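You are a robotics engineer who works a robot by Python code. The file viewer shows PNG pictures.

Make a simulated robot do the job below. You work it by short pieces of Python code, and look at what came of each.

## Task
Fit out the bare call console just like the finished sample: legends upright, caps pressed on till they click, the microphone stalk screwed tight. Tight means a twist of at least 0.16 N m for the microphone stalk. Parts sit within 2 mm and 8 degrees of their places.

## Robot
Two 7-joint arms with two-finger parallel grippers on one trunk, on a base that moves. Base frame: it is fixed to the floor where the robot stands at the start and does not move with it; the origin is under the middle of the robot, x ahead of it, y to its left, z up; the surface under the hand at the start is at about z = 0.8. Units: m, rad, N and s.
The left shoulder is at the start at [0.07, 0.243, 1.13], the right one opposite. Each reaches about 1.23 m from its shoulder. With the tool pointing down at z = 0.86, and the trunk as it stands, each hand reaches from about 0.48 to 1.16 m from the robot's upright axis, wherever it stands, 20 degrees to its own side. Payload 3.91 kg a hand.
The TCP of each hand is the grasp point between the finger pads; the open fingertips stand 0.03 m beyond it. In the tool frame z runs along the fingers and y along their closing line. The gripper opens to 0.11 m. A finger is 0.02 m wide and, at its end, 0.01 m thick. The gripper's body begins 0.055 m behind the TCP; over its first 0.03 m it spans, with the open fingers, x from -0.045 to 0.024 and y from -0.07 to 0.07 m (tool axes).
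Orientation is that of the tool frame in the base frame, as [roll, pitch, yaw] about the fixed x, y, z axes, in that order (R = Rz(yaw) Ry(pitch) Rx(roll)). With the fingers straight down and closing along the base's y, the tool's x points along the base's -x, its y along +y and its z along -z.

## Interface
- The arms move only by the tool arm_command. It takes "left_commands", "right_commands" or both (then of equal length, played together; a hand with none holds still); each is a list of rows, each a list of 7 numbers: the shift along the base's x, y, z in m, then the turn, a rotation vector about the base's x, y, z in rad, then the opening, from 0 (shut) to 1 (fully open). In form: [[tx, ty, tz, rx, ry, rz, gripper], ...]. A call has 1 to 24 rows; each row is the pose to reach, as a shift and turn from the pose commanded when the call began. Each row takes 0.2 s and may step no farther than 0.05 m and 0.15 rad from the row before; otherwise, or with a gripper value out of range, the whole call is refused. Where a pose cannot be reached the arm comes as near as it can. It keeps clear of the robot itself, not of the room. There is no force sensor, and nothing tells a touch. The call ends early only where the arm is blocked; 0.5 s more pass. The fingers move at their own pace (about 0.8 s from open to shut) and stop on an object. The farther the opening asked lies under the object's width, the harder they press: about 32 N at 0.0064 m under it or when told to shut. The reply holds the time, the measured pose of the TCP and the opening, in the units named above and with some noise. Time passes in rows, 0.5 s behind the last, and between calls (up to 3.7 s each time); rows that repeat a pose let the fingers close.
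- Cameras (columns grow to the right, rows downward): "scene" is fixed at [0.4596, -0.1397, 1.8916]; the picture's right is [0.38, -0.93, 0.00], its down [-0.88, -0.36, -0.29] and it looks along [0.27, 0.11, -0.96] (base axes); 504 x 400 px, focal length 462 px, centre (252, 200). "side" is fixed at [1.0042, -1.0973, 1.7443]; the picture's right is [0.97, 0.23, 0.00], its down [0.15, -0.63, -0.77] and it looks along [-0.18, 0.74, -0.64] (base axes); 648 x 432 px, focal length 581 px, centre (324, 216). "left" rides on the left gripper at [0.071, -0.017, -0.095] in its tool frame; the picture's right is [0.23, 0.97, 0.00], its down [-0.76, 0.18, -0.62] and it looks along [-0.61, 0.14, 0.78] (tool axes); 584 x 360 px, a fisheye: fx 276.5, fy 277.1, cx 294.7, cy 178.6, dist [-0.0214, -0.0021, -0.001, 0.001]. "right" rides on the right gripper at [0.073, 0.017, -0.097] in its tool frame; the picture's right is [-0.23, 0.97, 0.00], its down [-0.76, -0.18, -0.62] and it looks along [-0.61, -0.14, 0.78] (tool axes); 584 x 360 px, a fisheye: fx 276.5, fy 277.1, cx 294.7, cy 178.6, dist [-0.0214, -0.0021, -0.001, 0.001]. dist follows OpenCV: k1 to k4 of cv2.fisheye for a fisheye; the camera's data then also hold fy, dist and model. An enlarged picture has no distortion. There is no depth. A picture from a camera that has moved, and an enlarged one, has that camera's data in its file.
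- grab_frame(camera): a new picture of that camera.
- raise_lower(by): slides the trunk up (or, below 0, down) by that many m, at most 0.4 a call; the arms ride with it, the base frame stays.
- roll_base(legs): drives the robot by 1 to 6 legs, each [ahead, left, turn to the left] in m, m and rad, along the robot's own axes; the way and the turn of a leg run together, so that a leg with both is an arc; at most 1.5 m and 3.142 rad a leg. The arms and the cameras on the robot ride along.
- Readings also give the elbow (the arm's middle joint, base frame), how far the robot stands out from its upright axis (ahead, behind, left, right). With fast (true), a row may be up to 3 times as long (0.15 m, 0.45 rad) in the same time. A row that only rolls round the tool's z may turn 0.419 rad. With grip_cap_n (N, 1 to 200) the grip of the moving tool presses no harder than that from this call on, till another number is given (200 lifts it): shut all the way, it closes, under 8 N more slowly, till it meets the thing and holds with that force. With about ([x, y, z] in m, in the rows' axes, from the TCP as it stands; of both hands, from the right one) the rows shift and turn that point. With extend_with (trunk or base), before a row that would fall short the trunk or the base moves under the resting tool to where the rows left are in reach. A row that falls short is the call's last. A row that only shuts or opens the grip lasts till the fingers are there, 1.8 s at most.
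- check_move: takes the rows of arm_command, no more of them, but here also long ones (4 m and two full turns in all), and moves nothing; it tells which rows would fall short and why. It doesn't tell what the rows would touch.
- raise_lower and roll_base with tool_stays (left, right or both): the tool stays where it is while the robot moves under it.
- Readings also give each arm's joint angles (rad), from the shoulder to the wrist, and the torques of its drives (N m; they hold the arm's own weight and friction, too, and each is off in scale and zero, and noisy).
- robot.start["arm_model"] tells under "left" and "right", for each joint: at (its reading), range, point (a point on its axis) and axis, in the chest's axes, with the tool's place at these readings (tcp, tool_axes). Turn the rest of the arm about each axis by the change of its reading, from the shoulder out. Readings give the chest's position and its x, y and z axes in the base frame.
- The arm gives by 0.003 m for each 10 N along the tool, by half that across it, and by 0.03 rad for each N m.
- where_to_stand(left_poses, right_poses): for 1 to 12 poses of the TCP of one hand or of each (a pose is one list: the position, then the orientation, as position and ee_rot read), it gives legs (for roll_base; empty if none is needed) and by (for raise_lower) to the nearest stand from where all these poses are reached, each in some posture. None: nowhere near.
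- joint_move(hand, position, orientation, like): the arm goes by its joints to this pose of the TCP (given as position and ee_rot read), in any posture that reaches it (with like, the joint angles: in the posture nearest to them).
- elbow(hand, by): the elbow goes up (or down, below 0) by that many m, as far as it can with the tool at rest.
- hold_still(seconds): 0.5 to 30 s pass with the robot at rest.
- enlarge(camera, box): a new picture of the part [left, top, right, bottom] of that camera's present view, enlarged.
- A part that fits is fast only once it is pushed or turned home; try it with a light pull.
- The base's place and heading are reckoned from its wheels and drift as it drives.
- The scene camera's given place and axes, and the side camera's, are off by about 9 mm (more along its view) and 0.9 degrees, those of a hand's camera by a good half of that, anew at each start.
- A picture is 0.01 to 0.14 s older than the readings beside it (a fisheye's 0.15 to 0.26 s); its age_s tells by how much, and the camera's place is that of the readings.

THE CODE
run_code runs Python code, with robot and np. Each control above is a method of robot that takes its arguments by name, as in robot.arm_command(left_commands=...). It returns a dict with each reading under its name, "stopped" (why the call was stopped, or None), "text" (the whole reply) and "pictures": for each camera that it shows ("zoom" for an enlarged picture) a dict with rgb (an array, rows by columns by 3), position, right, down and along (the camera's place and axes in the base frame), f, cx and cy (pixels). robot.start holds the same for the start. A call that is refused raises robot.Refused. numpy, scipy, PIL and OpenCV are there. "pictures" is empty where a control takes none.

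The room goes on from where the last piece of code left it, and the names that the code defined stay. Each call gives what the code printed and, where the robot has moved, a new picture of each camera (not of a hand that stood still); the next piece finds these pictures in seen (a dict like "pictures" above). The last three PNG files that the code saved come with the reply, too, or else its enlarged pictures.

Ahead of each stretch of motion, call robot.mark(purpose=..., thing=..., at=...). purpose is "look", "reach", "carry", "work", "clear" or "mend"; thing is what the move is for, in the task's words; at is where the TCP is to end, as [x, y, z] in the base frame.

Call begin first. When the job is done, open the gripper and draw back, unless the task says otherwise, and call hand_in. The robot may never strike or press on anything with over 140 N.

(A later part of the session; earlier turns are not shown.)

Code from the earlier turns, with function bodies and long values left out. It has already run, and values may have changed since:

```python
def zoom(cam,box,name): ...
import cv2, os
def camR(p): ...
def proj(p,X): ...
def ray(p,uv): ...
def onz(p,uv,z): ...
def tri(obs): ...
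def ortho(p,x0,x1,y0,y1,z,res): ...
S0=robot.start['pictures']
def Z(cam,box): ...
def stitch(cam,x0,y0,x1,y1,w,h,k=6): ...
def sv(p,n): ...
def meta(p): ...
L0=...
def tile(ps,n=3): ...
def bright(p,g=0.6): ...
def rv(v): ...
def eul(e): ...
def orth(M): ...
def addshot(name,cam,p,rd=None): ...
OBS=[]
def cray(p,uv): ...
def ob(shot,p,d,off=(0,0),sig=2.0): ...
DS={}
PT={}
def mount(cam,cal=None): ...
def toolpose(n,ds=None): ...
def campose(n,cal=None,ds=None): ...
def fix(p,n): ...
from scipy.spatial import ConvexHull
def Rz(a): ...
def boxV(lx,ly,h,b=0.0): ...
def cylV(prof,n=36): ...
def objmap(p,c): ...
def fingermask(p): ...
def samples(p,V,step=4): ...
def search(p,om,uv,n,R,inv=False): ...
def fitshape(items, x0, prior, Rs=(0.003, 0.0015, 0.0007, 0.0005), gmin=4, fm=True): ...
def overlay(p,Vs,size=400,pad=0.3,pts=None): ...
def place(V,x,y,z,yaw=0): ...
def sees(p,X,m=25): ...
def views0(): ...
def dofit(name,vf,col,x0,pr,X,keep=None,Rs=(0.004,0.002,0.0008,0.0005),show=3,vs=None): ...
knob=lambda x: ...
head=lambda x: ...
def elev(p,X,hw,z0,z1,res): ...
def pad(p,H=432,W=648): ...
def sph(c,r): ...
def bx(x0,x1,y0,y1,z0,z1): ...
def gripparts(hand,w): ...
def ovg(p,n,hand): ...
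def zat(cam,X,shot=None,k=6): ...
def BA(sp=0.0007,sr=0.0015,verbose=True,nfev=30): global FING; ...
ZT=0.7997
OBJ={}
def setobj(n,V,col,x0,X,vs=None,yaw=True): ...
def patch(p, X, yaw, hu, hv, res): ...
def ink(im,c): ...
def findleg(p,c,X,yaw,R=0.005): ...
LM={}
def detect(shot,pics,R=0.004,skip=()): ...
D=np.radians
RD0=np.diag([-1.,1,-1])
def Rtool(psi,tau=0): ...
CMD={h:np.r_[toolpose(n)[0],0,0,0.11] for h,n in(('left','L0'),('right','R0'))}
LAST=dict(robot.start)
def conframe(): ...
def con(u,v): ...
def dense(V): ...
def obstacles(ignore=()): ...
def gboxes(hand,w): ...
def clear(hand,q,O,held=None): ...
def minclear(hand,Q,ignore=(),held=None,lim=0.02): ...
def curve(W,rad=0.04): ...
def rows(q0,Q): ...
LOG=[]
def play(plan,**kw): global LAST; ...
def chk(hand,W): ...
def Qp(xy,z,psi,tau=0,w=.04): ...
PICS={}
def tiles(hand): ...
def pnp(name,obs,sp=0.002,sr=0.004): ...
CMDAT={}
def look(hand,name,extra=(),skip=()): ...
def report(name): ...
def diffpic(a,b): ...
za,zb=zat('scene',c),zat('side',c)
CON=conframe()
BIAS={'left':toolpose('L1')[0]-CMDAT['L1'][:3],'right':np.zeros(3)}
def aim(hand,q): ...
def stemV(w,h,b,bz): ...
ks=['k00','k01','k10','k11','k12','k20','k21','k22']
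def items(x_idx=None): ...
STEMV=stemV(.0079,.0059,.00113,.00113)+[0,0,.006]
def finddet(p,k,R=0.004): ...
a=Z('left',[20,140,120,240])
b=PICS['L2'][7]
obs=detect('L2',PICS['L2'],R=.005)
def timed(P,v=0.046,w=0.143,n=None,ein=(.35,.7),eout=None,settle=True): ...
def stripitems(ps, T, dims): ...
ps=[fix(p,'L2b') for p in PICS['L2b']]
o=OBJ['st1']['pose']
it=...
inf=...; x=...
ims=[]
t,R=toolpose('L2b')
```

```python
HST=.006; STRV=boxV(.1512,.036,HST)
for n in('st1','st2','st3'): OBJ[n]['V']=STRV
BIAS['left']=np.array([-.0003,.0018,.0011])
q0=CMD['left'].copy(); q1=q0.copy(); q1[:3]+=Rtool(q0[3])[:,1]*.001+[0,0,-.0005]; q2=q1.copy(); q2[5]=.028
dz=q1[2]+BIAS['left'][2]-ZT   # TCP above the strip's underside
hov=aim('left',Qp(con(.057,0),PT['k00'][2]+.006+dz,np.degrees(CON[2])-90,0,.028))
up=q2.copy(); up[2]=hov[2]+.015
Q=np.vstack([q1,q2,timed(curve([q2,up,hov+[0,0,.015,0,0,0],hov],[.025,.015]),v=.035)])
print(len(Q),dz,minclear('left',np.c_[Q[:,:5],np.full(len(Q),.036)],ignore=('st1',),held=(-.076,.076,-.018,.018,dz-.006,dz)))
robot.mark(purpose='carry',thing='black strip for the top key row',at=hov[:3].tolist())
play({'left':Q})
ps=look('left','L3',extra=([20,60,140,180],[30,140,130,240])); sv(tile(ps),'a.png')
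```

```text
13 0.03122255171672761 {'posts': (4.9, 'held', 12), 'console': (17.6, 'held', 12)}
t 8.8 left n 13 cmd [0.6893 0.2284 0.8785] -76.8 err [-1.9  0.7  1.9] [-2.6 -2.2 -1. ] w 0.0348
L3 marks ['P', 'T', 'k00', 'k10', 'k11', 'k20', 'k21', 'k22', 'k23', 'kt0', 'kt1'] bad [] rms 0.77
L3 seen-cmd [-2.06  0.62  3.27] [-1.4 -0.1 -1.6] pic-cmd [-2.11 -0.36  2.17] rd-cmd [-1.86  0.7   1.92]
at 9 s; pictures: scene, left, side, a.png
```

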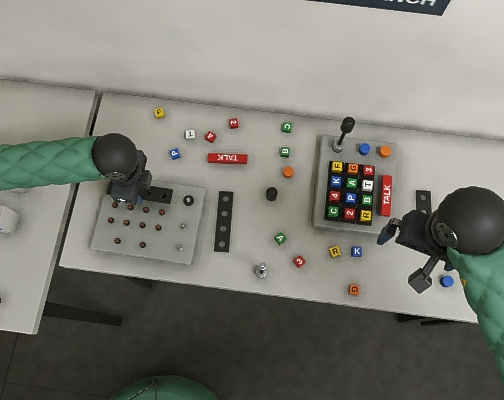

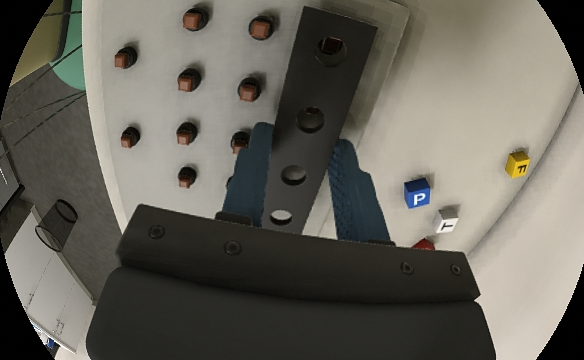

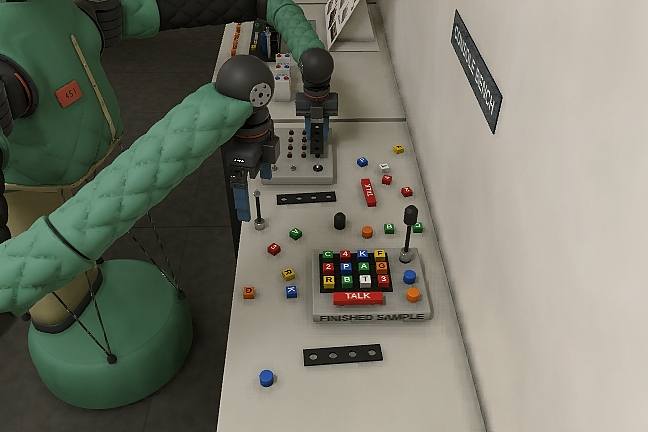

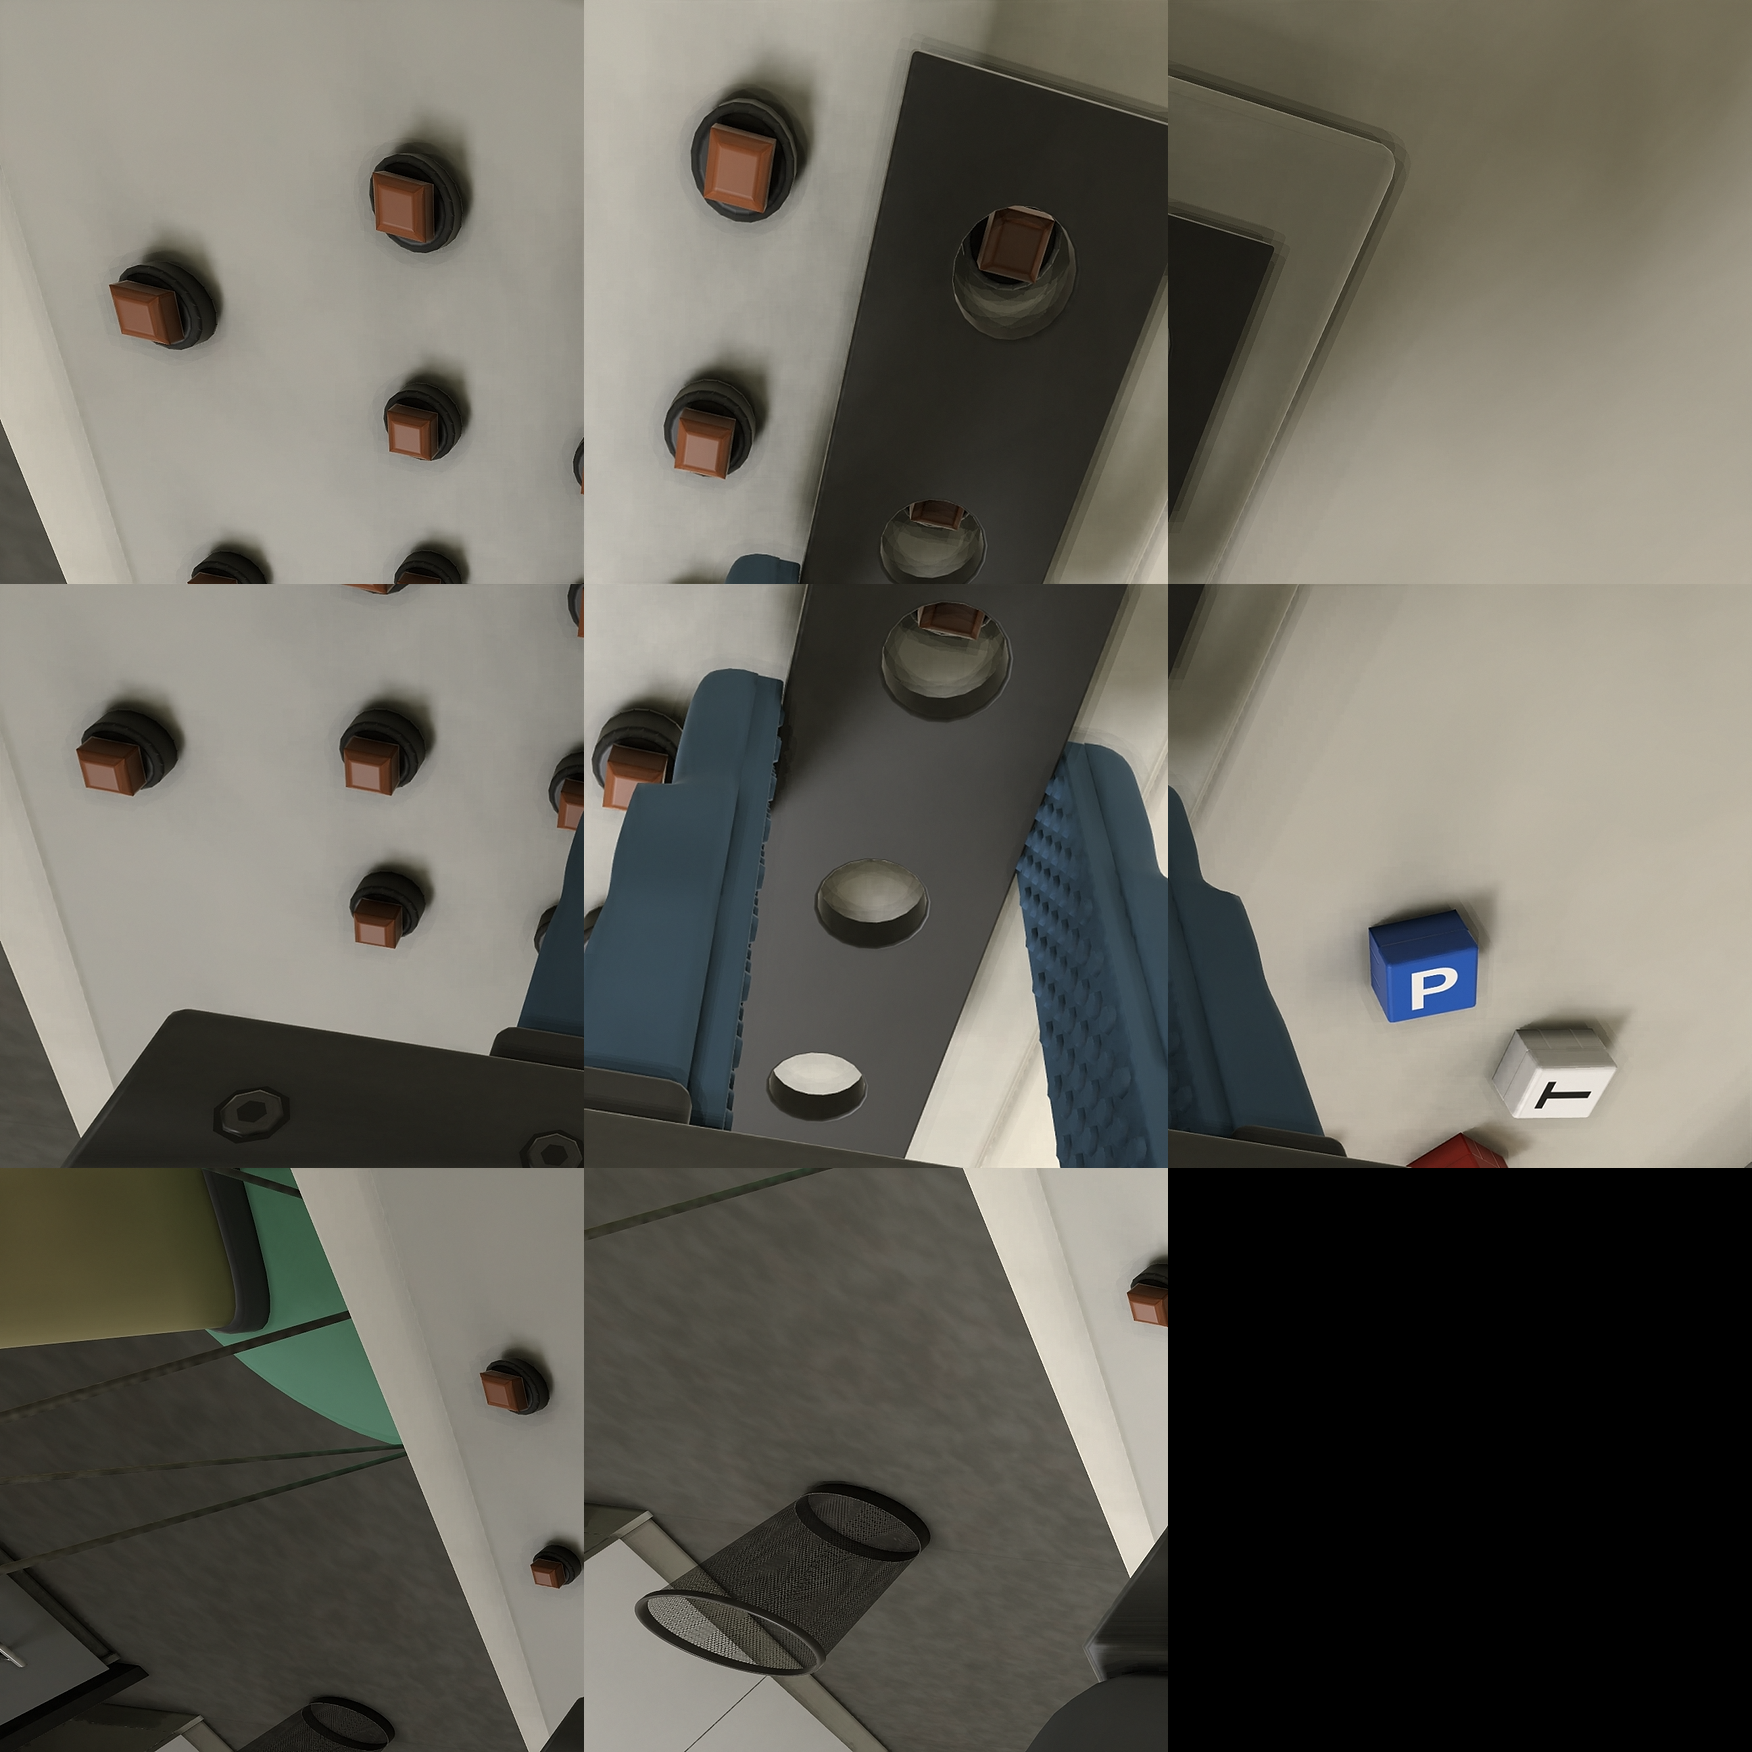

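```python
res=BA(); CON=conframe(); print(CON,PT['F'],PT['k00']); [report(n) for n in('L1','L2b','L3')]
def fitstrip(name,idx=(1,4),x0=None,show=True):
    ps=[fix(PICS[name][i],name) for i in idx]; t,R=toolpose(name); Rs=R@RD0   # strip axes at rest in the hand
    T=lambda x:(Rs@rv(x[3:6]),t+Rs@x[:3])
    it=stripitems(ps,T,lambda x:(.1512,.036,HST,.0076))
    x,inf=fitshape(it,x0 if x0 is not None else [0,0,-.0252,0,0,0],[.004,.001,.003,.01,.03,.03],(.002,.001,.0005,.0003),gmin=3)
    Rw,tw=T(x); print('strip in hand',x*1000,inf['n'],inf['med'])
    ims=[]
    for p in ps:
        im=bright(p).copy()
        for q,vf,*_ in it[:5]:
            u=proj(p,vf(x))-.5; cv2.polylines(im,[np.round(u[ConvexHull(u).vertices]*16).astype(np.int32)],True,(255,0,255),1,cv2.LINE_AA,4)
        ims.append(im)
    sv(tile(ims,2),'a.png'); return Rw,tw
def uvof(X):
    d=np.array(X[:2])-CON[:2]; return np.array([d@[np.sin(CON[2]),-np.cos(CON[2])],d@[np.cos(CON[2]),np.sin(CON[2])]])
Rw,tw=fitstrip('L3')
print('uv',uvof(tw)*1000,'z',tw[2],'yaw err',np.degrees(np.arctan2(Rw[1,0],Rw[0,0])-CON[2]+np.pi/2),'tilt',Rw[:,2]*1000)
zb=zat('side',tw); V=(STRV-[0,0,HST])@Rw.T+tw; sv(overlay(zb,[V],700),'b.png')
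```

```text
rms 0.5920191824392745 worst [('scene', 'k23', 3.3), ('L0', 'k20', 2.2), ('side', 'k23', 1.8), ('L0', 'k21', 1.7), ('side', 'k21', 1.2), ('scene', 'k21', 1.1)]
scene [ 6.2944  2.7304  0.9994 -5.4296 -8.6681  0.0479]
side [ 4.8797  1.7285 -4.9518 10.4849 -7.5386 -0.7379]
left [  9.8808  -5.695  -10.1895   2.9515   1.4977   4.8147]
right [ 3.3584  0.2595 -5.3976 -0.5579 -0.4116  4.83  ]
L0 [0.0043 0.4022 0.0461 0.4792 0.0126 0.2498]
R0 [-0.3335 -0.3404 -0.5371 -0.7545  0.2471  1.3703]
L1 [ 0.0801  0.1289 -0.992  -0.0952 -0.7269  0.246 ]
L2b [ 0.5233 -0.8835  1.1376 -0.3664  0.1038 -0.6333]
L3 [-0.3227  0.5805  0.4228 -0.086   0.898   0.1955]
fing [0.0097 0.03   0.0008]
[0.6756 0.2859 0.2316] [0.9094 0.2945 0.8143] [0.6756 0.2859 0.8417]
L1 seen-cmd [0.4  1.99 0.63] [ 1.3 -2.2  1.6] pic-cmd [-0.18  2.87  1.45] rd-cmd [0.81 0.85 1.8 ]
L2b seen-cmd [-0.59  2.08  1.9 ] [ 0.7 -0.2  3.4] pic-cmd [-1.29  3.5   0.95] rd-cmd [-0.93  2.43  0.58]
L3 seen-cmd [-2.31  0.75  2.47] [-1.9 -1.5 -1. ] pic-cmd [-2.11 -0.36  2.17] rd-cmd [-1.86  0.7   1.92]
strip in hand [ -0.1114   0.1556 -25.9225  -1.6316 -15.5305  -6.0115] 550 0.31
uv [57.7291 -1.8177] z 0.8550229654701003 yaw err -0.4263303528658666 tilt [ -3.3579  17.3572 999.8437]
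at 9 s; pictures: a.png, b.png
```

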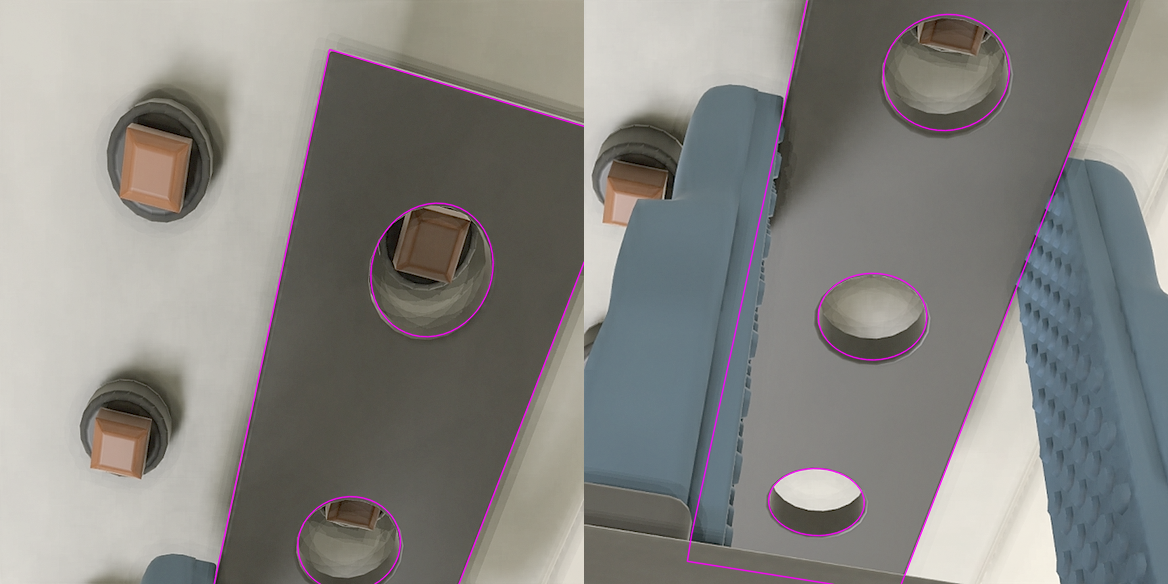

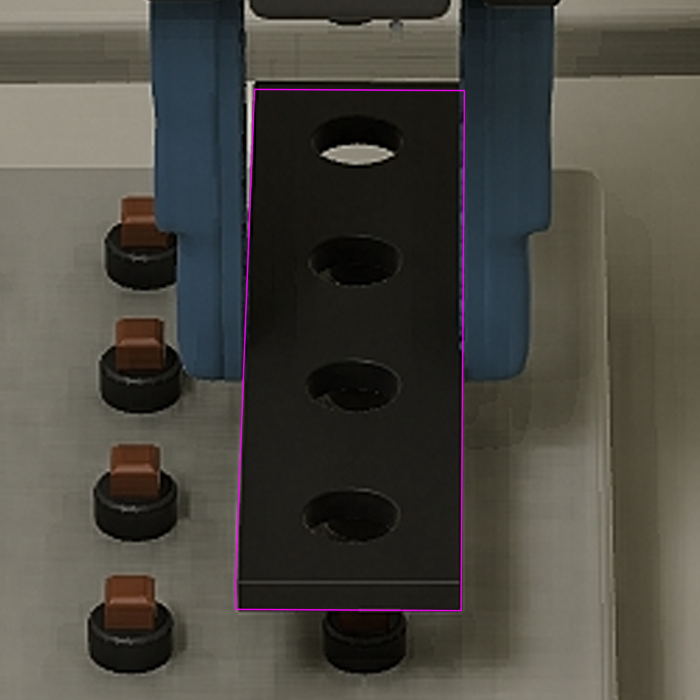

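```python
ZT=PT['F'][2]-.0151; ZC=ZT+.03
def stripitems(ps,T,dims):
    it=[]
    for p in ps:
        def outer(x):
            R,t=T(x); L,W,H,r=dims(x); return (boxV(L,W,H)-[0,0,H])@R.T+t
        it.append((p,outer,'k'))
        for a in(-.057,-.019,.019,.057):
            def hole(x,a=a):
                R,t=T(x); return (cylV([(dims(x)[3],0)],48)+[a,0,0])@R.T+t
            def side(X,p=p):
                c=X.mean(0); d=p['position']-c; d[2]=0; return (X-c)@d/np.linalg.norm(d)
            it.append((p,hole,'l',lambda X,s=side:s(X)>.002)); it.append((p,hole,'k',lambda X,s=side:s(X)<-.002))
    return it
za=zat('scene',tw); name='L3'
ps=[fix(PICS[name][i],name) for i in (1,4)]; t,R=toolpose(name); Rs=R@RD0; T=lambda x:(Rs@rv(x[3:6]),t+Rs@x[:3])
it=stripitems(ps,T,lambda x:(x[6],x[7],HST,x[8])); it+=[(zb,it[0][1],'k')]
x,inf=fitshape(it,[0,0,-.0255,0,0,0,.152,.036,.0078],[.004,.001,.003,.005,.03,.03,.002,.002,.001],(.001,.0005,.0003),gmin=2.5); print(x*1000,inf['n'],inf['med'])
Rw,tw=T(x); print('uv',uvof(tw)*1000,'z',tw[2],'yaw err',np.degrees(np.arctan2(Rw[1,0],Rw[0,0])-CON[2]+np.pi/2),'tilt',Rw[:,2]*1000)
def draw(p,Vs,g=.6):
    im=bright(p,g).copy()
    for V in Vs:
        u=proj(p,V)-.5; cv2.polylines(im,[np.round(u[ConvexHull(u).vertices]*16).astype(np.int32)],True,(255,0,255),1,cv2.LINE_AA,4)
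    return im
Vs=[i[1](x) for i in it[:9]]
zz=dict(zb);zz['rgb']=bright(zb); z2_=dict(za); z2_['rgb']=bright(za)
sv(tile([draw(ps[0],Vs),draw(ps[1],Vs),overlay(zz,Vs,584,.1),overlay(z2_,Vs,584,.1)],2),'a.png')
```

```text
[  0.1912   0.0898 -25.2399   0.7819  -3.561   -2.6581 151.8103  35.6289   7.8643] 742 0.21
uv [58.0302 -1.8846] z 0.8557061253303452 yaw err -0.23428826271900183 tilt [ -3.0194   5.1499 999.9822]
at 9 s; pictures: a.png
```

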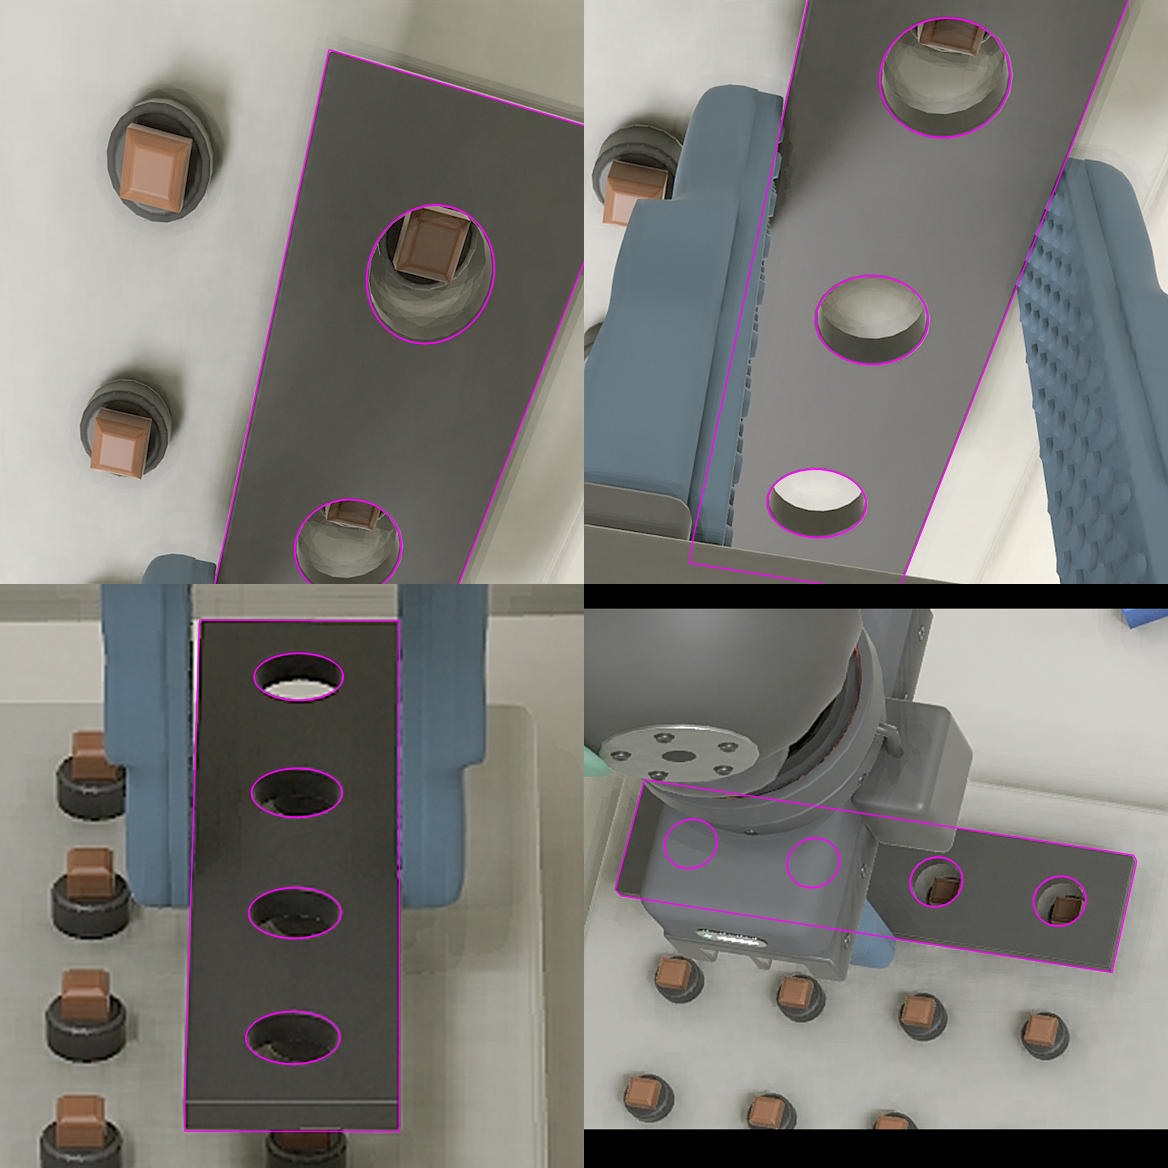

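```python
STRV=boxV(.152,.0357,HST)
for n in('st1','st2','st3'): OBJ[n]['V']=STRV
def fitstrip(name,idx=(1,4),fixed=True):
    ps=[fix(PICS[name][i],name) for i in idx]; t,R=toolpose(name); Rs=R@RD0
    T=lambda x:(Rs@rv(x[3:6]),t+Rs@x[:3])
    it=stripitems(ps,T,lambda x:(.1518,.0357,HST,.00786)); n=9
    zb=zat('side',t-[0,0,.025]) 
    if fixed: it+=[(zb,it[0][1],'k')]
    x,inf=fitshape(it,[0,0,-.0252,0,0,0],[.004,.001,.003,.005,.02,.02],(.002,.001,.0005,.0003),gmin=2.5)
    Rw,tw=T(x); print('strip in hand',x*1000,inf['n'],inf['med'])
    ye=(np.arctan2(Rw[1,0],Rw[0,0])-CON[2]+np.pi)%np.pi-np.pi/2
    print('uv',uvof(tw)*1000,'underside above console',(tw[2]-HST-ZC)*1000,'yaw err',np.degrees(ye),'tilt',Rw[:2,2]*1000)
    Vs=[i[1](x) for i in it[:n]]; zz=dict(zb);zz['rgb']=bright(zb)
    sv(tile([draw(p,Vs) for p in ps[:2]]+[overlay(zz,Vs,584,.1)],3),'a.png'); return tw,ye
def lower(q0,q1,v=.012,frac=.6):
    # sideways correction early, then straight down, easing out
    P=np.array([np.r_[q0[:2]+(q1[:2]-q0[:2])*s,q0[2]+(q1[2]-q0[2])*t,q0[3:]+(q1[3:]-q0[3:])*s] for t in np.linspace(0,1,60) for s in [np.sin(min(1,t/frac)*np.pi/2)]])
    return timed(P,v=v,ein=(.6,))
q=CMD['left'].copy(); q[:2]+=con(.057,0)-tw[:2]; q[2]+=ZC+.0075+HST-tw[2]; q[3]+=D(.23)
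Q=lower(CMD['left'],q); print(np.round((Q[:,:3]-CMD['left'][:3])*1000,1))
robot.mark(purpose='carry',thing='black strip for the top key row',at=(q[:3]-[0,0,.007]).tolist())
play({'left':Q})
ps=look('left','L4',skip=('k00','k01','k02','k03')); tw,ye=fitstrip('L4')
```

```text
[[  1.1   1.   -4. ]
 [  1.6   1.4 -10.4]
 [  1.6   1.4 -12.5]
 [  1.6   1.4 -12.9]
 [  1.6   1.4 -13. ]]
t 10.1 left n 5 cmd [0.6909 0.2298 0.8655] -76.5 err [-0.9  0.3  2.1] [-2.6 -2.2 -5. ] w 0.0348
L4 marks ['P', 'k10', 'k11', 'k20', 'k21', 'k22', 'k23', 'kt0'] bad [] rms 0.31
L4 seen-cmd [-0.95  0.64  1.36] [-0.9 -1.9 -4.2] pic-cmd [-1.04  0.97  1.21] rd-cmd [-0.86  0.26  2.12]
strip in hand [  0.1874   0.1266 -25.4633  -2.115   -8.3944  -3.4918] 691 0.3
uv [57.3942  1.3502] underside above console 6.167719387299986 yaw err -0.2377127783040164 tilt [-1.7182  9.5791]
at 10 s; pictures: scene, left, side, a.png
```

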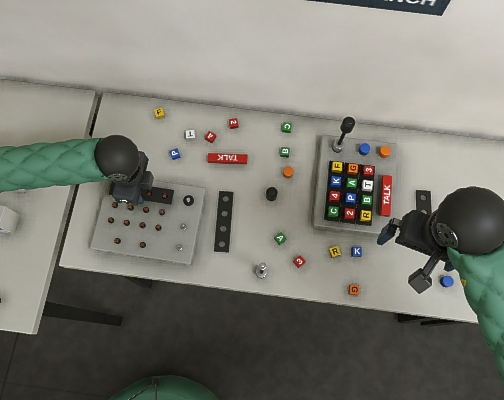

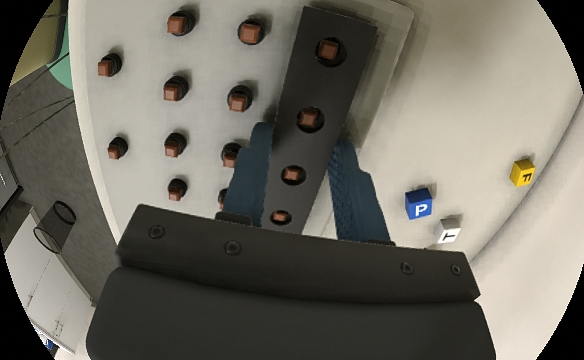

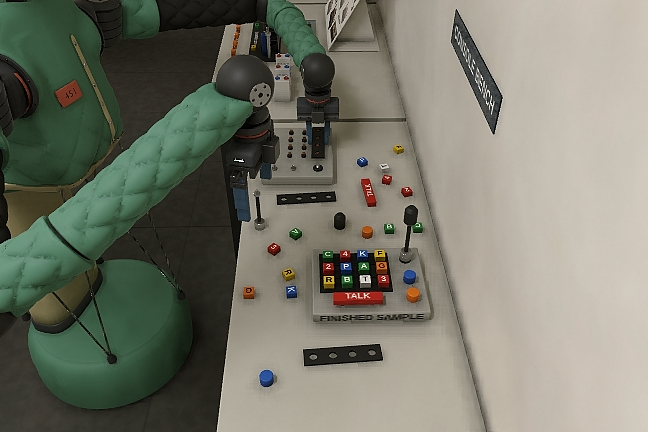

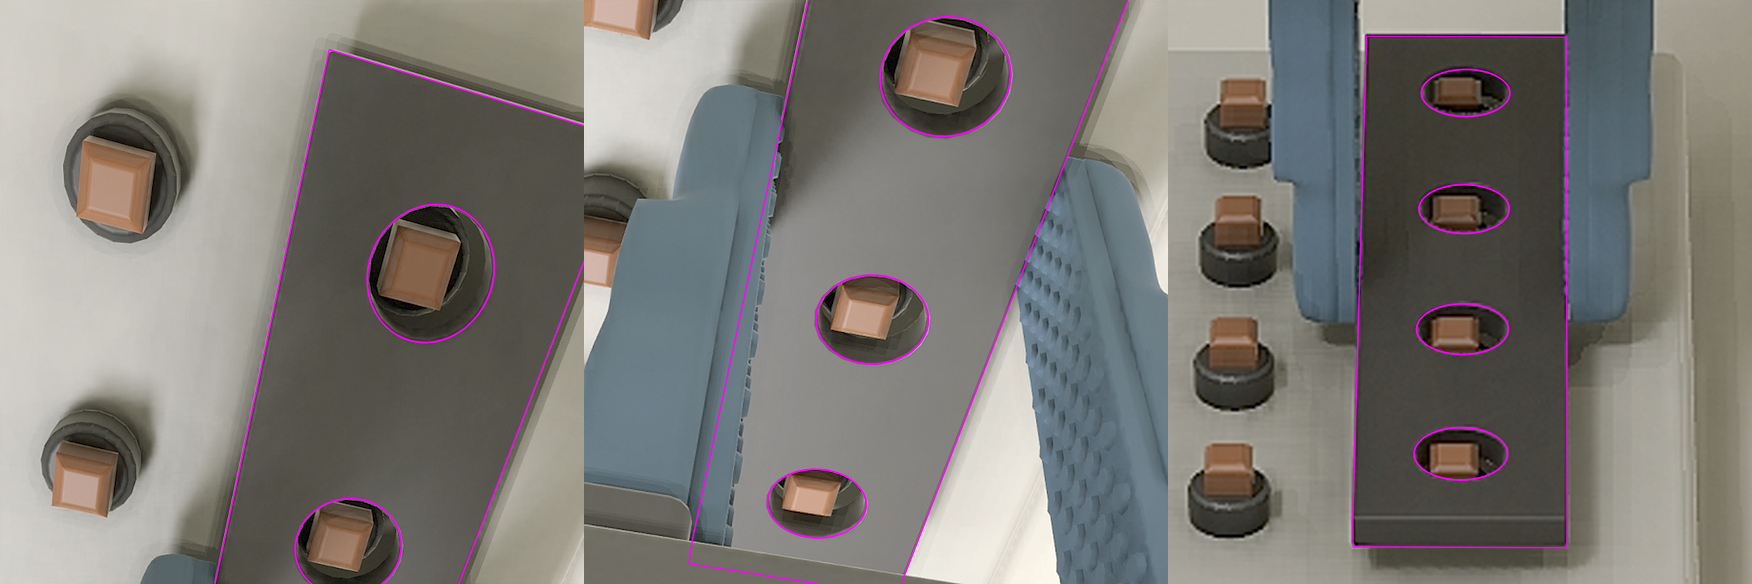

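```python
def rest(s=0.5):
    global LAST
    LAST=robot.hold_still(seconds=s); print('t',LAST['t'],'chest',LAST['chest position'],LAST['chest axes'][2])
for c,r in LOG: print(r['t'],r['chest position'],r['chest axes'][2],r['left_joint angles'],r['left_joint torques'])
rest(0.8)
ps=look('left','L5'); tw,ye=fitstrip('L5')
```

```text
4.0 [0.0111, -0.0003, 1.1254] [0.0096, -0.0002, 1.0] [1.379, 0.906, -1.405, 1.67, 1.447, -1.588, -0.517] [46.32, 5.96, 19.49, 4.91, 0.55, -0.23, -0.19]
5.7 [0.01, -0.0004, 1.1315] [0.0092, 0.0, 1.0] [1.297, 0.993, -1.41, 1.831, 1.401, -1.536, -0.424] [42.4, 6.38, 19.61, 5.44, 0.31, -0.22, -0.07]
8.8 [0.01, -0.0009, 1.1316] [0.0092, -0.0005, 1.0] [1.34, 0.932, -1.398, 2.037, 1.435, -1.613, -0.251] [41.84, 5.11, 18.02, 4.21, 0.08, -0.11, -0.23]
10.1 [0.0106, -0.0008, 1.1315] [0.0091, -0.0005, 1.0] [1.323, 0.93, -1.405, 2.026, 1.415, -1.599, -0.258] [39.67, 5.53, 18.0, 5.58, 0.23, -0.25, -0.47]
t 10.9 chest [0.0106, -0.0008, 1.1315] [0.0091, -0.0005, 1.0]
L5 marks ['P', 'k00', 'k01', 'k02', 'k10', 'k11', 'k20', 'k21', 'k22', 'k23', 'kt0'] bad [] rms 0.43
L5 seen-cmd [-1.36  0.78  0.97] [-1.8 -2.2 -3.9] pic-cmd [-1.13  1.03  1.04] rd-cmd [-1.06  0.36  1.92]
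strip in hand [  0.1903   0.1228 -25.4772  -0.3677  -8.2403  -3.3898] 682 0.28
uv [57.1947  0.9815] underside above console 5.770612608599013 yaw err -0.21407441622605106 tilt [-3.6932  9.9123]
at 11 s; pictures: scene, side, a.png
```

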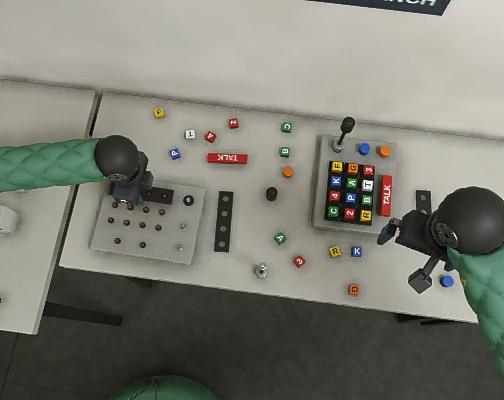

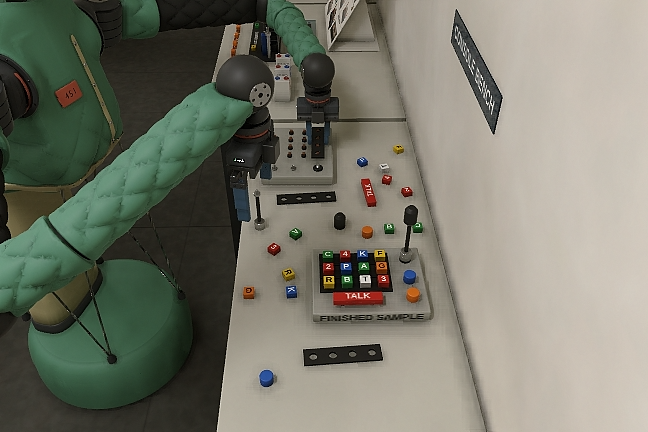

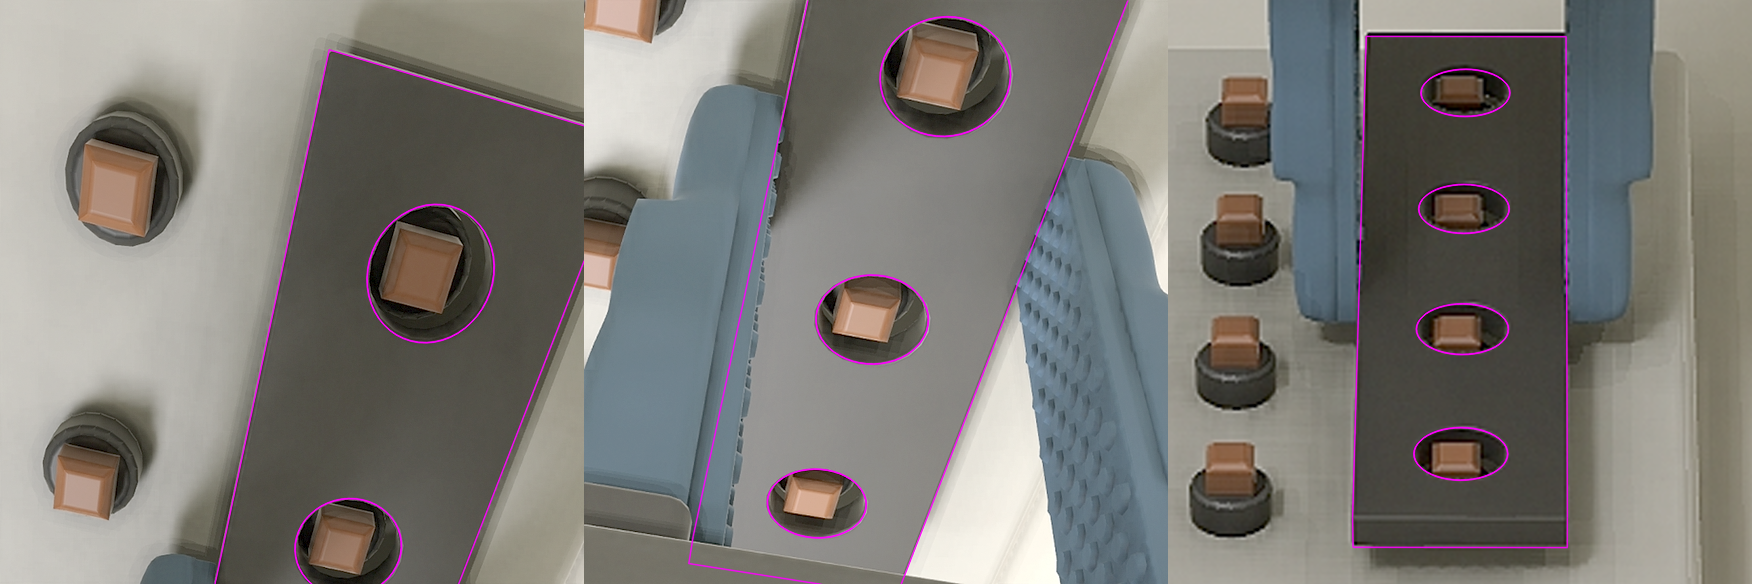

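```python
q0=CMD['left'].copy(); q=q0.copy(); q[:2]+=con(.057,0)-tw[:2]; q[2]+=ZC+HST-tw[2]; q[3]+=D(.15)
Q=np.array([np.r_[q[:2],q0[2]+(q[2]-q0[2])*t,q[3:]] for t in(.05,.35,.8,1.)])
play({'left':Q})
ps=look('left','L6'); tw,ye=fitstrip('L6'); print(LAST['left_joint torques'])
```

```text
t 12.0 left n 4 cmd [0.6899 0.2298 0.8597] -76.4 err [-0.7  0.9  1.7] [-4.  -0.4 -0.6] w 0.0348
L6 marks ['P', 'k00', 'k01', 'k02', 'k03', 'k10', 'k11', 'k20', 'k21', 'k22', 'k23'] bad [] rms 0.38
L6 seen-cmd [-1.07  0.59  1.65] [-1.7 -0.5  2.4] pic-cmd [0.23 2.02 1.13] rd-cmd [-0.66  0.9   1.69]
strip in hand [  0.2046   0.2585 -25.4696 -24.6024  -7.2523  -3.2266] 674 0.32
uv [57.2467  0.3349] underside above console 0.6882001835233353 yaw err 0.31076169263991427 tilt [21.7093 14.5279]
[41.58, 3.76, 18.46, 3.05, 0.06, -0.13, -0.23]
at 12 s; pictures: scene, left, side, a.png
```

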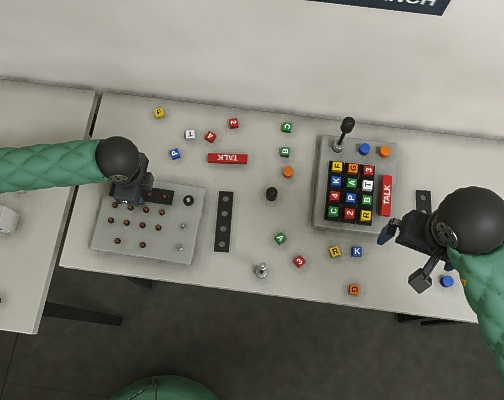

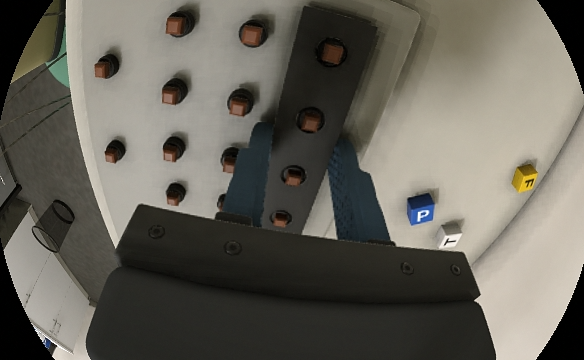

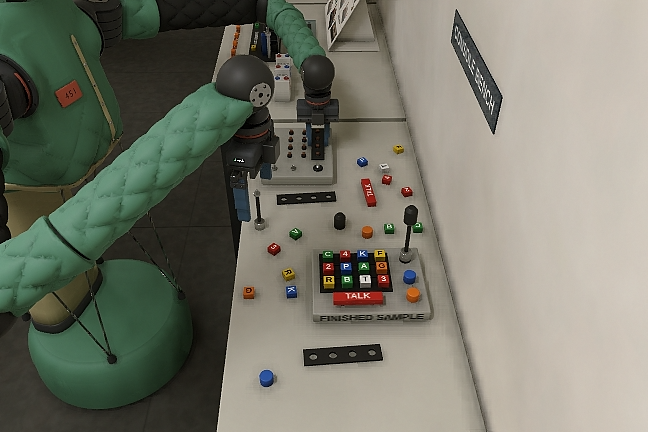

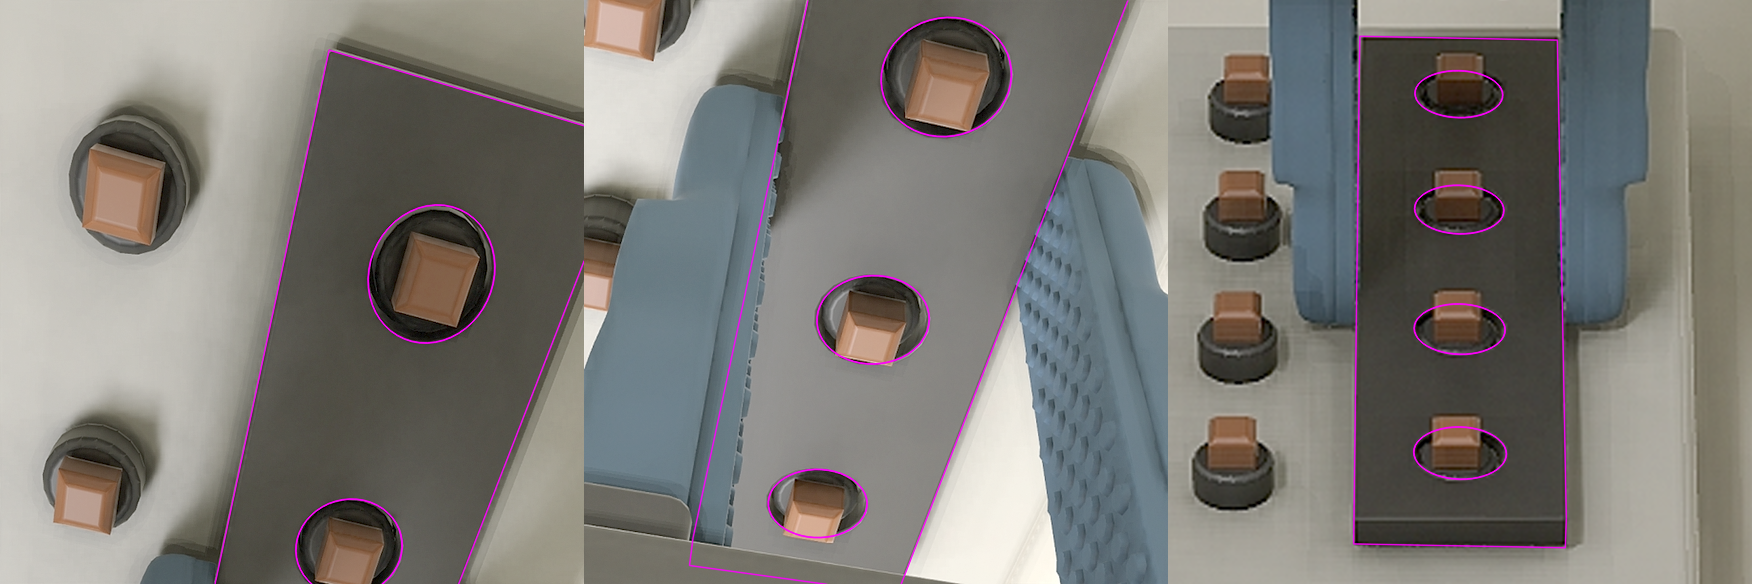

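```python
def grip(hand,w,**kw):
    q=CMD[hand].copy(); q[5]=w; t0=LAST['t']; r=play({hand:np.array([q])},**kw); return r[hand+'_grip_width']
def travel(hand,goal,zsafe,wopen=None,up=0.02,rad=(.04,.04),via=(),**kw):
    # rise, cross at zsafe while turning and setting the fingers, come down
    q0=CMD[hand].copy(); a=q0.copy(); a[2]=max(zsafe,q0[2]); b=np.array(goal,float); b[2]=max(zsafe,goal[2]+.001)
    W=[q0]+([a] if a[2]>q0[2]+.001 else [])+list(via)+[b,goal]
    r=[rad[0]]*(len(W)-3)+[rad[1]]
    return timed(curve(W,r),**kw)
def run(hand,Q,**kw):
    if len(Q)<=24: return play({hand:Q},**kw)
    raise RuntimeError('too long %d'%len(Q))
robot.mark(purpose='clear',thing='black strip for the top key row',at=(CMD['left'][:3]+[0,0,.04]).tolist())
w=grip('left',.043); assert w>.039
OBJ['st1']['pose']=np.r_[con(.057,0),ZC,CON[2]-np.pi/2]
BIAS['left']=np.array([-.0008,.0008,.0013])
o=OBJ['st2']['pose']; hov=aim('left',Qp(o[:2],ZT+.03+.012,np.degrees(o[3])+180,0,.054))
Q=travel('left',hov,.905); print(len(Q),minclear('left',Q))
robot.mark(purpose='reach',thing='black strip for the bottom key row',at=(hov[:3]-[0,0,.011]).tolist())
run('left',Q)
ps=look('left','L7',extra=([400,0,530,130],[420,100,540,220])); sv(tile(ps,4),'a.png')
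```

```text
t 12.8 left n 1 cmd [0.6899 0.2298 0.8597] -76.4 err [-0.6  1.4  1.7] [-2.3  1.1 -0.6] w 0.0429
19 {'st1': (10.1, 'tip', 0), 'console': (13.4, 'finger', 18), 'posts': (7.0, 'tip', 0), 'st2': (9.3, 'tip', 18)}
t 17.6 left n 19 cmd [0.708  0.0255 0.8399] 18.6 err [0.3 0.6 0.2] [ 5.6 -2.3  2.8] w 0.054
L7 marks ['k12', 'k13', 'k23'] bad [] rms 0.41
L7 seen-cmd [-0.4   1.6  -0.53] [ 4.7 -0.2  3. ] pic-cmd [-0.39  1.58 -0.26] rd-cmd [0.27 0.58 0.19]
at 18 s; pictures: scene, left, side
```

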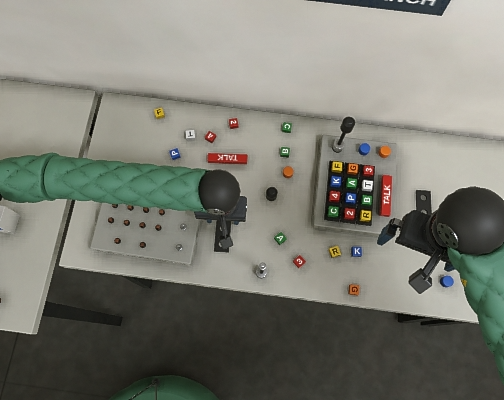

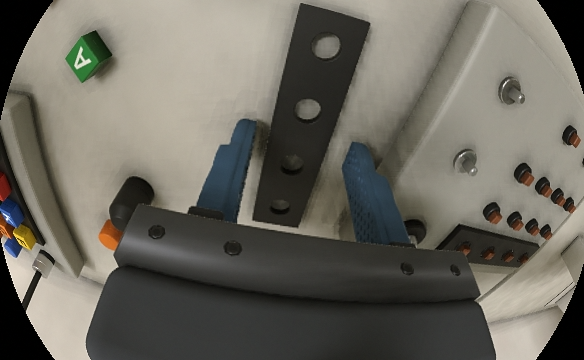

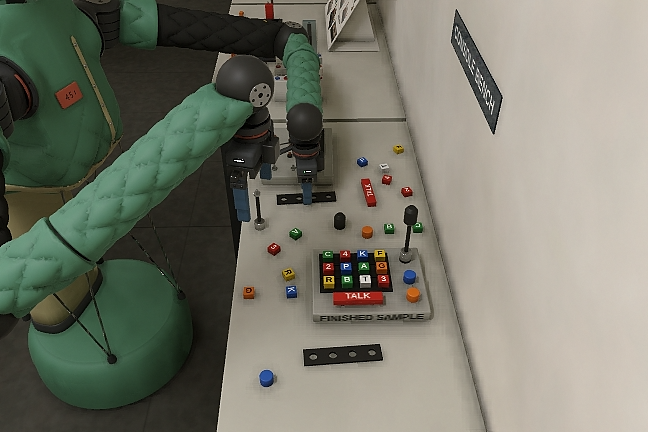

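```python
def hidden(hand,uv):
    u,v=uv; u=u if hand=='left' else 589-u
    if u<122: return v>250 and u>85
    if u>482: return False
    return v>196+(u-125)*0.145
def autoboxes(hand,p0,name,nmax=5,skip=()):
    p=fix({**S0[hand]},name); pts={}
    for k in LM:
        if k in skip: continue
        X=PT[k]; d=X-p['position']; dist=np.linalg.norm(d)
        if d@p['along']/dist<np.cos(D(57)) or dist>.33: continue
        uv=proj(p,X)[0]; m=276*.011/dist
        if m<uv[1]<350 and not hidden(hand,uv+[0,m*.7]): pts[k]=(uv,m,min(1,(.17/dist)**2))
    B=[]
    while pts and len(B)<nmax:
        best=None
        for x in range(0,475,12):
            for y in range(0,250,12):
                c=[k for k,(uv,m,w) in pts.items() if x+m<uv[0]<x+110-m and y+m<uv[1]<y+110-m]
                s=sum(pts[k][2] for k in c)-1e-4*(abs(np.mean([pts[k][0] for k in c],0)-[x+55,y+55]).sum() if c else 0)
                if c and(best is None or s>best[0]): best=(s,x,y,c)
        if best is None: break
        B.append([best[1],best[2],best[1]+110,best[2]+110]); [pts.pop(k) for k in best[3]]
    return B
def look(hand,name,skip=(),main=([230,105,360,235],),nmax=6):
    ps=[Z(hand,b) for b in main]; addshot(name,hand,ps[0],LAST); CMDAT[name]=CMD[hand].copy(); DS.pop(name,None); OBS[:]=[o for o in OBS if o[0]!=name]
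    ps+=[Z(hand,b) for b in autoboxes(hand,ps[0],name,nmax,skip)]; PICS[name]=ps
    obs=detect(name,ps,R=0.005,skip=skip)
    if len(obs)>=1:
        kw=dict(sp=.0012,sr=.0022)
        e=pnp(name,obs,**kw); obs=detect(name,ps,R=0.002,skip=skip)
    if len(obs)>=1:
        e=pnp(name,obs,**kw); bad=[o[1] for o,x in zip(obs,e) if x>3.5]; obs=[o for o,x in zip(obs,e) if x<=3.5]; e=pnp(name,obs,**kw); OBS.extend(obs)
        print(name,'marks',' '.join(o[1] for o in obs),'| bad',bad,'rms',round(float(np.sqrt((e**2).mean())),2))
    else: print(name,'no marks')
    report(name); return [fix(p,name) for p in ps]
STM=([230,0,360,130],[230,105,360,235])
def flatstrip(name,n):
    ps=[fix(PICS[name][i],name) for i in(0,1)]; o=OBJ[n]['pose']
    T=lambda x:(Rz(x[3]),x[:3]); it=stripitems(ps,T,lambda x:(.1518,.0357,HST,.00786))
    it=[i for i in it if len(i)>3]+[i for i in it if len(i)==3][:0]
    x,inf=fitshape(it,[o[0],o[1],ZT+HST,o[3]],[.005,.005,.0003,.05],(.003,.002,.001,.0005,.0003),gmin=2.5)
    t,R=toolpose(name); print(n,x,'moved',(x[:2]-o[:2])*1000,np.degrees(x[3]-o[3]),inf['n'],inf['med'],'in tool',(x[:3]-t)@R*1000)
    sv(tile([draw(p,[i[1](x) for i in it[:8]]+[place(STRV,x[0],x[1],ZT,x[3])]) for p in ps],2),'a.png'); return x
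ps=look('left','L7',main=STM); x=flatstrip('L7','st2')
```

```text
L7 marks A k00 k01 k02 k03 k10 k11 k12 k13 k20 k21 k22 k23 | bad [] rms 0.49
L7 seen-cmd [-0.65  1.28 -0.55] [ 5.9 -1.3  1.9] pic-cmd [-0.39  1.58 -0.26] rd-cmd [0.27 0.58 0.19]
st2 [ 0.7075  0.0255  0.8049 -2.8172] moved [ 0.2233 -0.801 ] 0.035016245801163755 259 0.61 in tool [ 0.4492 -1.41   34.4955]
at 18 s; pictures: a.png
```

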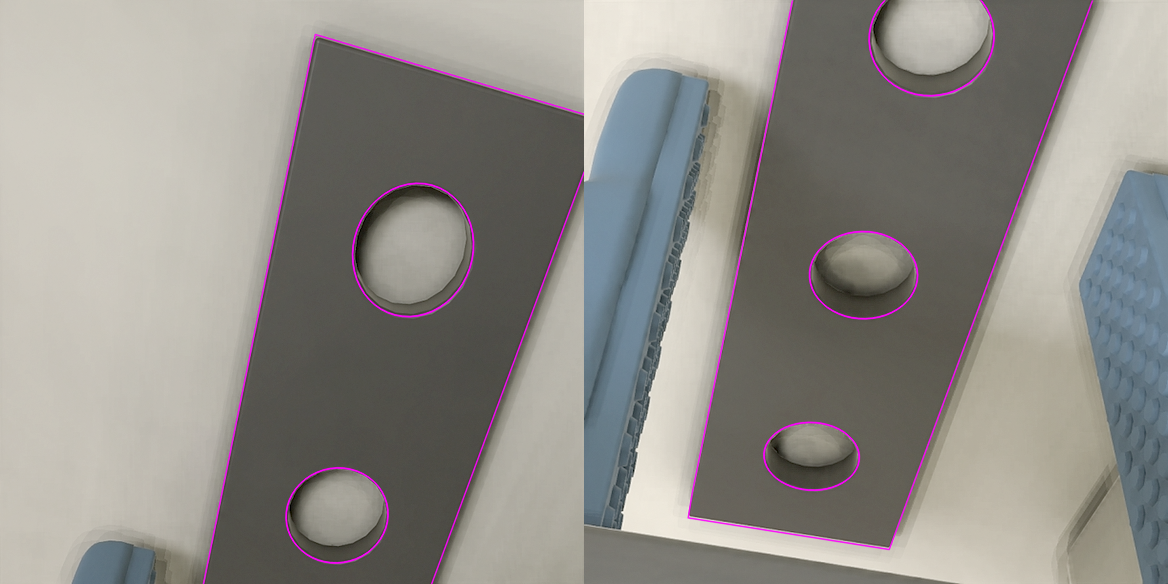

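```python
def todown(hand,name,X,depth,psi=None):
    # command that puts point X at 'depth' along the tool, on its axis
    t,R=toolpose(name); q=CMD[hand].copy(); q[:3]+=np.array(X)-(t+R[:,2]*depth)
    if psi is not None: q[3]+=(psi-np.arctan2(-R[0,1],R[1,1])+np.pi/4)%(np.pi/2)-np.pi/4
    return q
g=todown('left','L7',x[:3],.0252,x[3]); print((g-CMD['left'])*1000)
Q=np.array([CMD['left']+(g-CMD['left'])*t for t in(.45,.85,1)])
play({'left':Q}); w=grip('left',.028); assert .033<w<.037
dz=.0312
hov=aim('left',Qp(con(.057,-.076),ZC+.0165+dz,np.degrees(CON[2])-90,0,.028))
q0=CMD['left'].copy(); a=q0.copy(); a[2]=hov[2]+.02; b=hov+[0,0,.02,0,0,0]
Q=timed(curve([q0,a,b,hov],[.02,.02]),v=.04)
print(len(Q),minclear('left',np.c_[Q[:,:5],np.full(len(Q),.036)],ignore=('st2',),held=(-.076,.076,-.018,.018,dz-.006,dz)))
robot.mark(purpose='carry',thing='black strip for the bottom key row',at=(hov[:3]-[0,0,.0165]).tolist())
run('left',Q)
ps=look('left','L8',main=STM,skip=('k20','k21','k22','k23')); tw,ye=fitstrip('L8',(0,1))
```

```text
[ 0.0377 -1.4251 -9.304  -1.2521  0.      0.    ]
t 18.5 left n 3 cmd [0.7081 0.0241 0.8306] 18.5 err [-0.7  2.6  2. ] [ 8.2 -0.4  3.1] w 0.054
t 19.8 left n 1 cmd [0.7081 0.0241 0.8306] 18.5 err [-0.5  2.7  2.2] [ 0.1 -2.1  4.1] w 0.0348
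19 {'posts': (2.6, 'held', 18), 'console': (15.2, 'held', 18)}
t 23.9 left n 19 cmd [0.6155 0.2121 0.8756] -76.7 err [-1.4  3.1  0.3] [3.1 0.1 4.6] w 0.0348
L8 marks P T k00 k01 k02 k10 k11 kt0 kt1 | bad [] rms 0.32
L8 seen-cmd [-1.89  1.63  0.6 ] [ 3.1 -0.4  4.6] pic-cmd [-1.97  2.87  0.59] rd-cmd [-1.45  3.07  0.29]
strip in hand [  1.111    0.1372 -26.9144  -1.286   -2.2253  -1.7001] 713 0.25
uv [ 56.9717 -76.6943] underside above console 14.08274701172263 yaw err 0.16583136160117337 tilt [ 0.3132 -0.648 ]
at 24 s; pictures: scene, left, side, a.png
```

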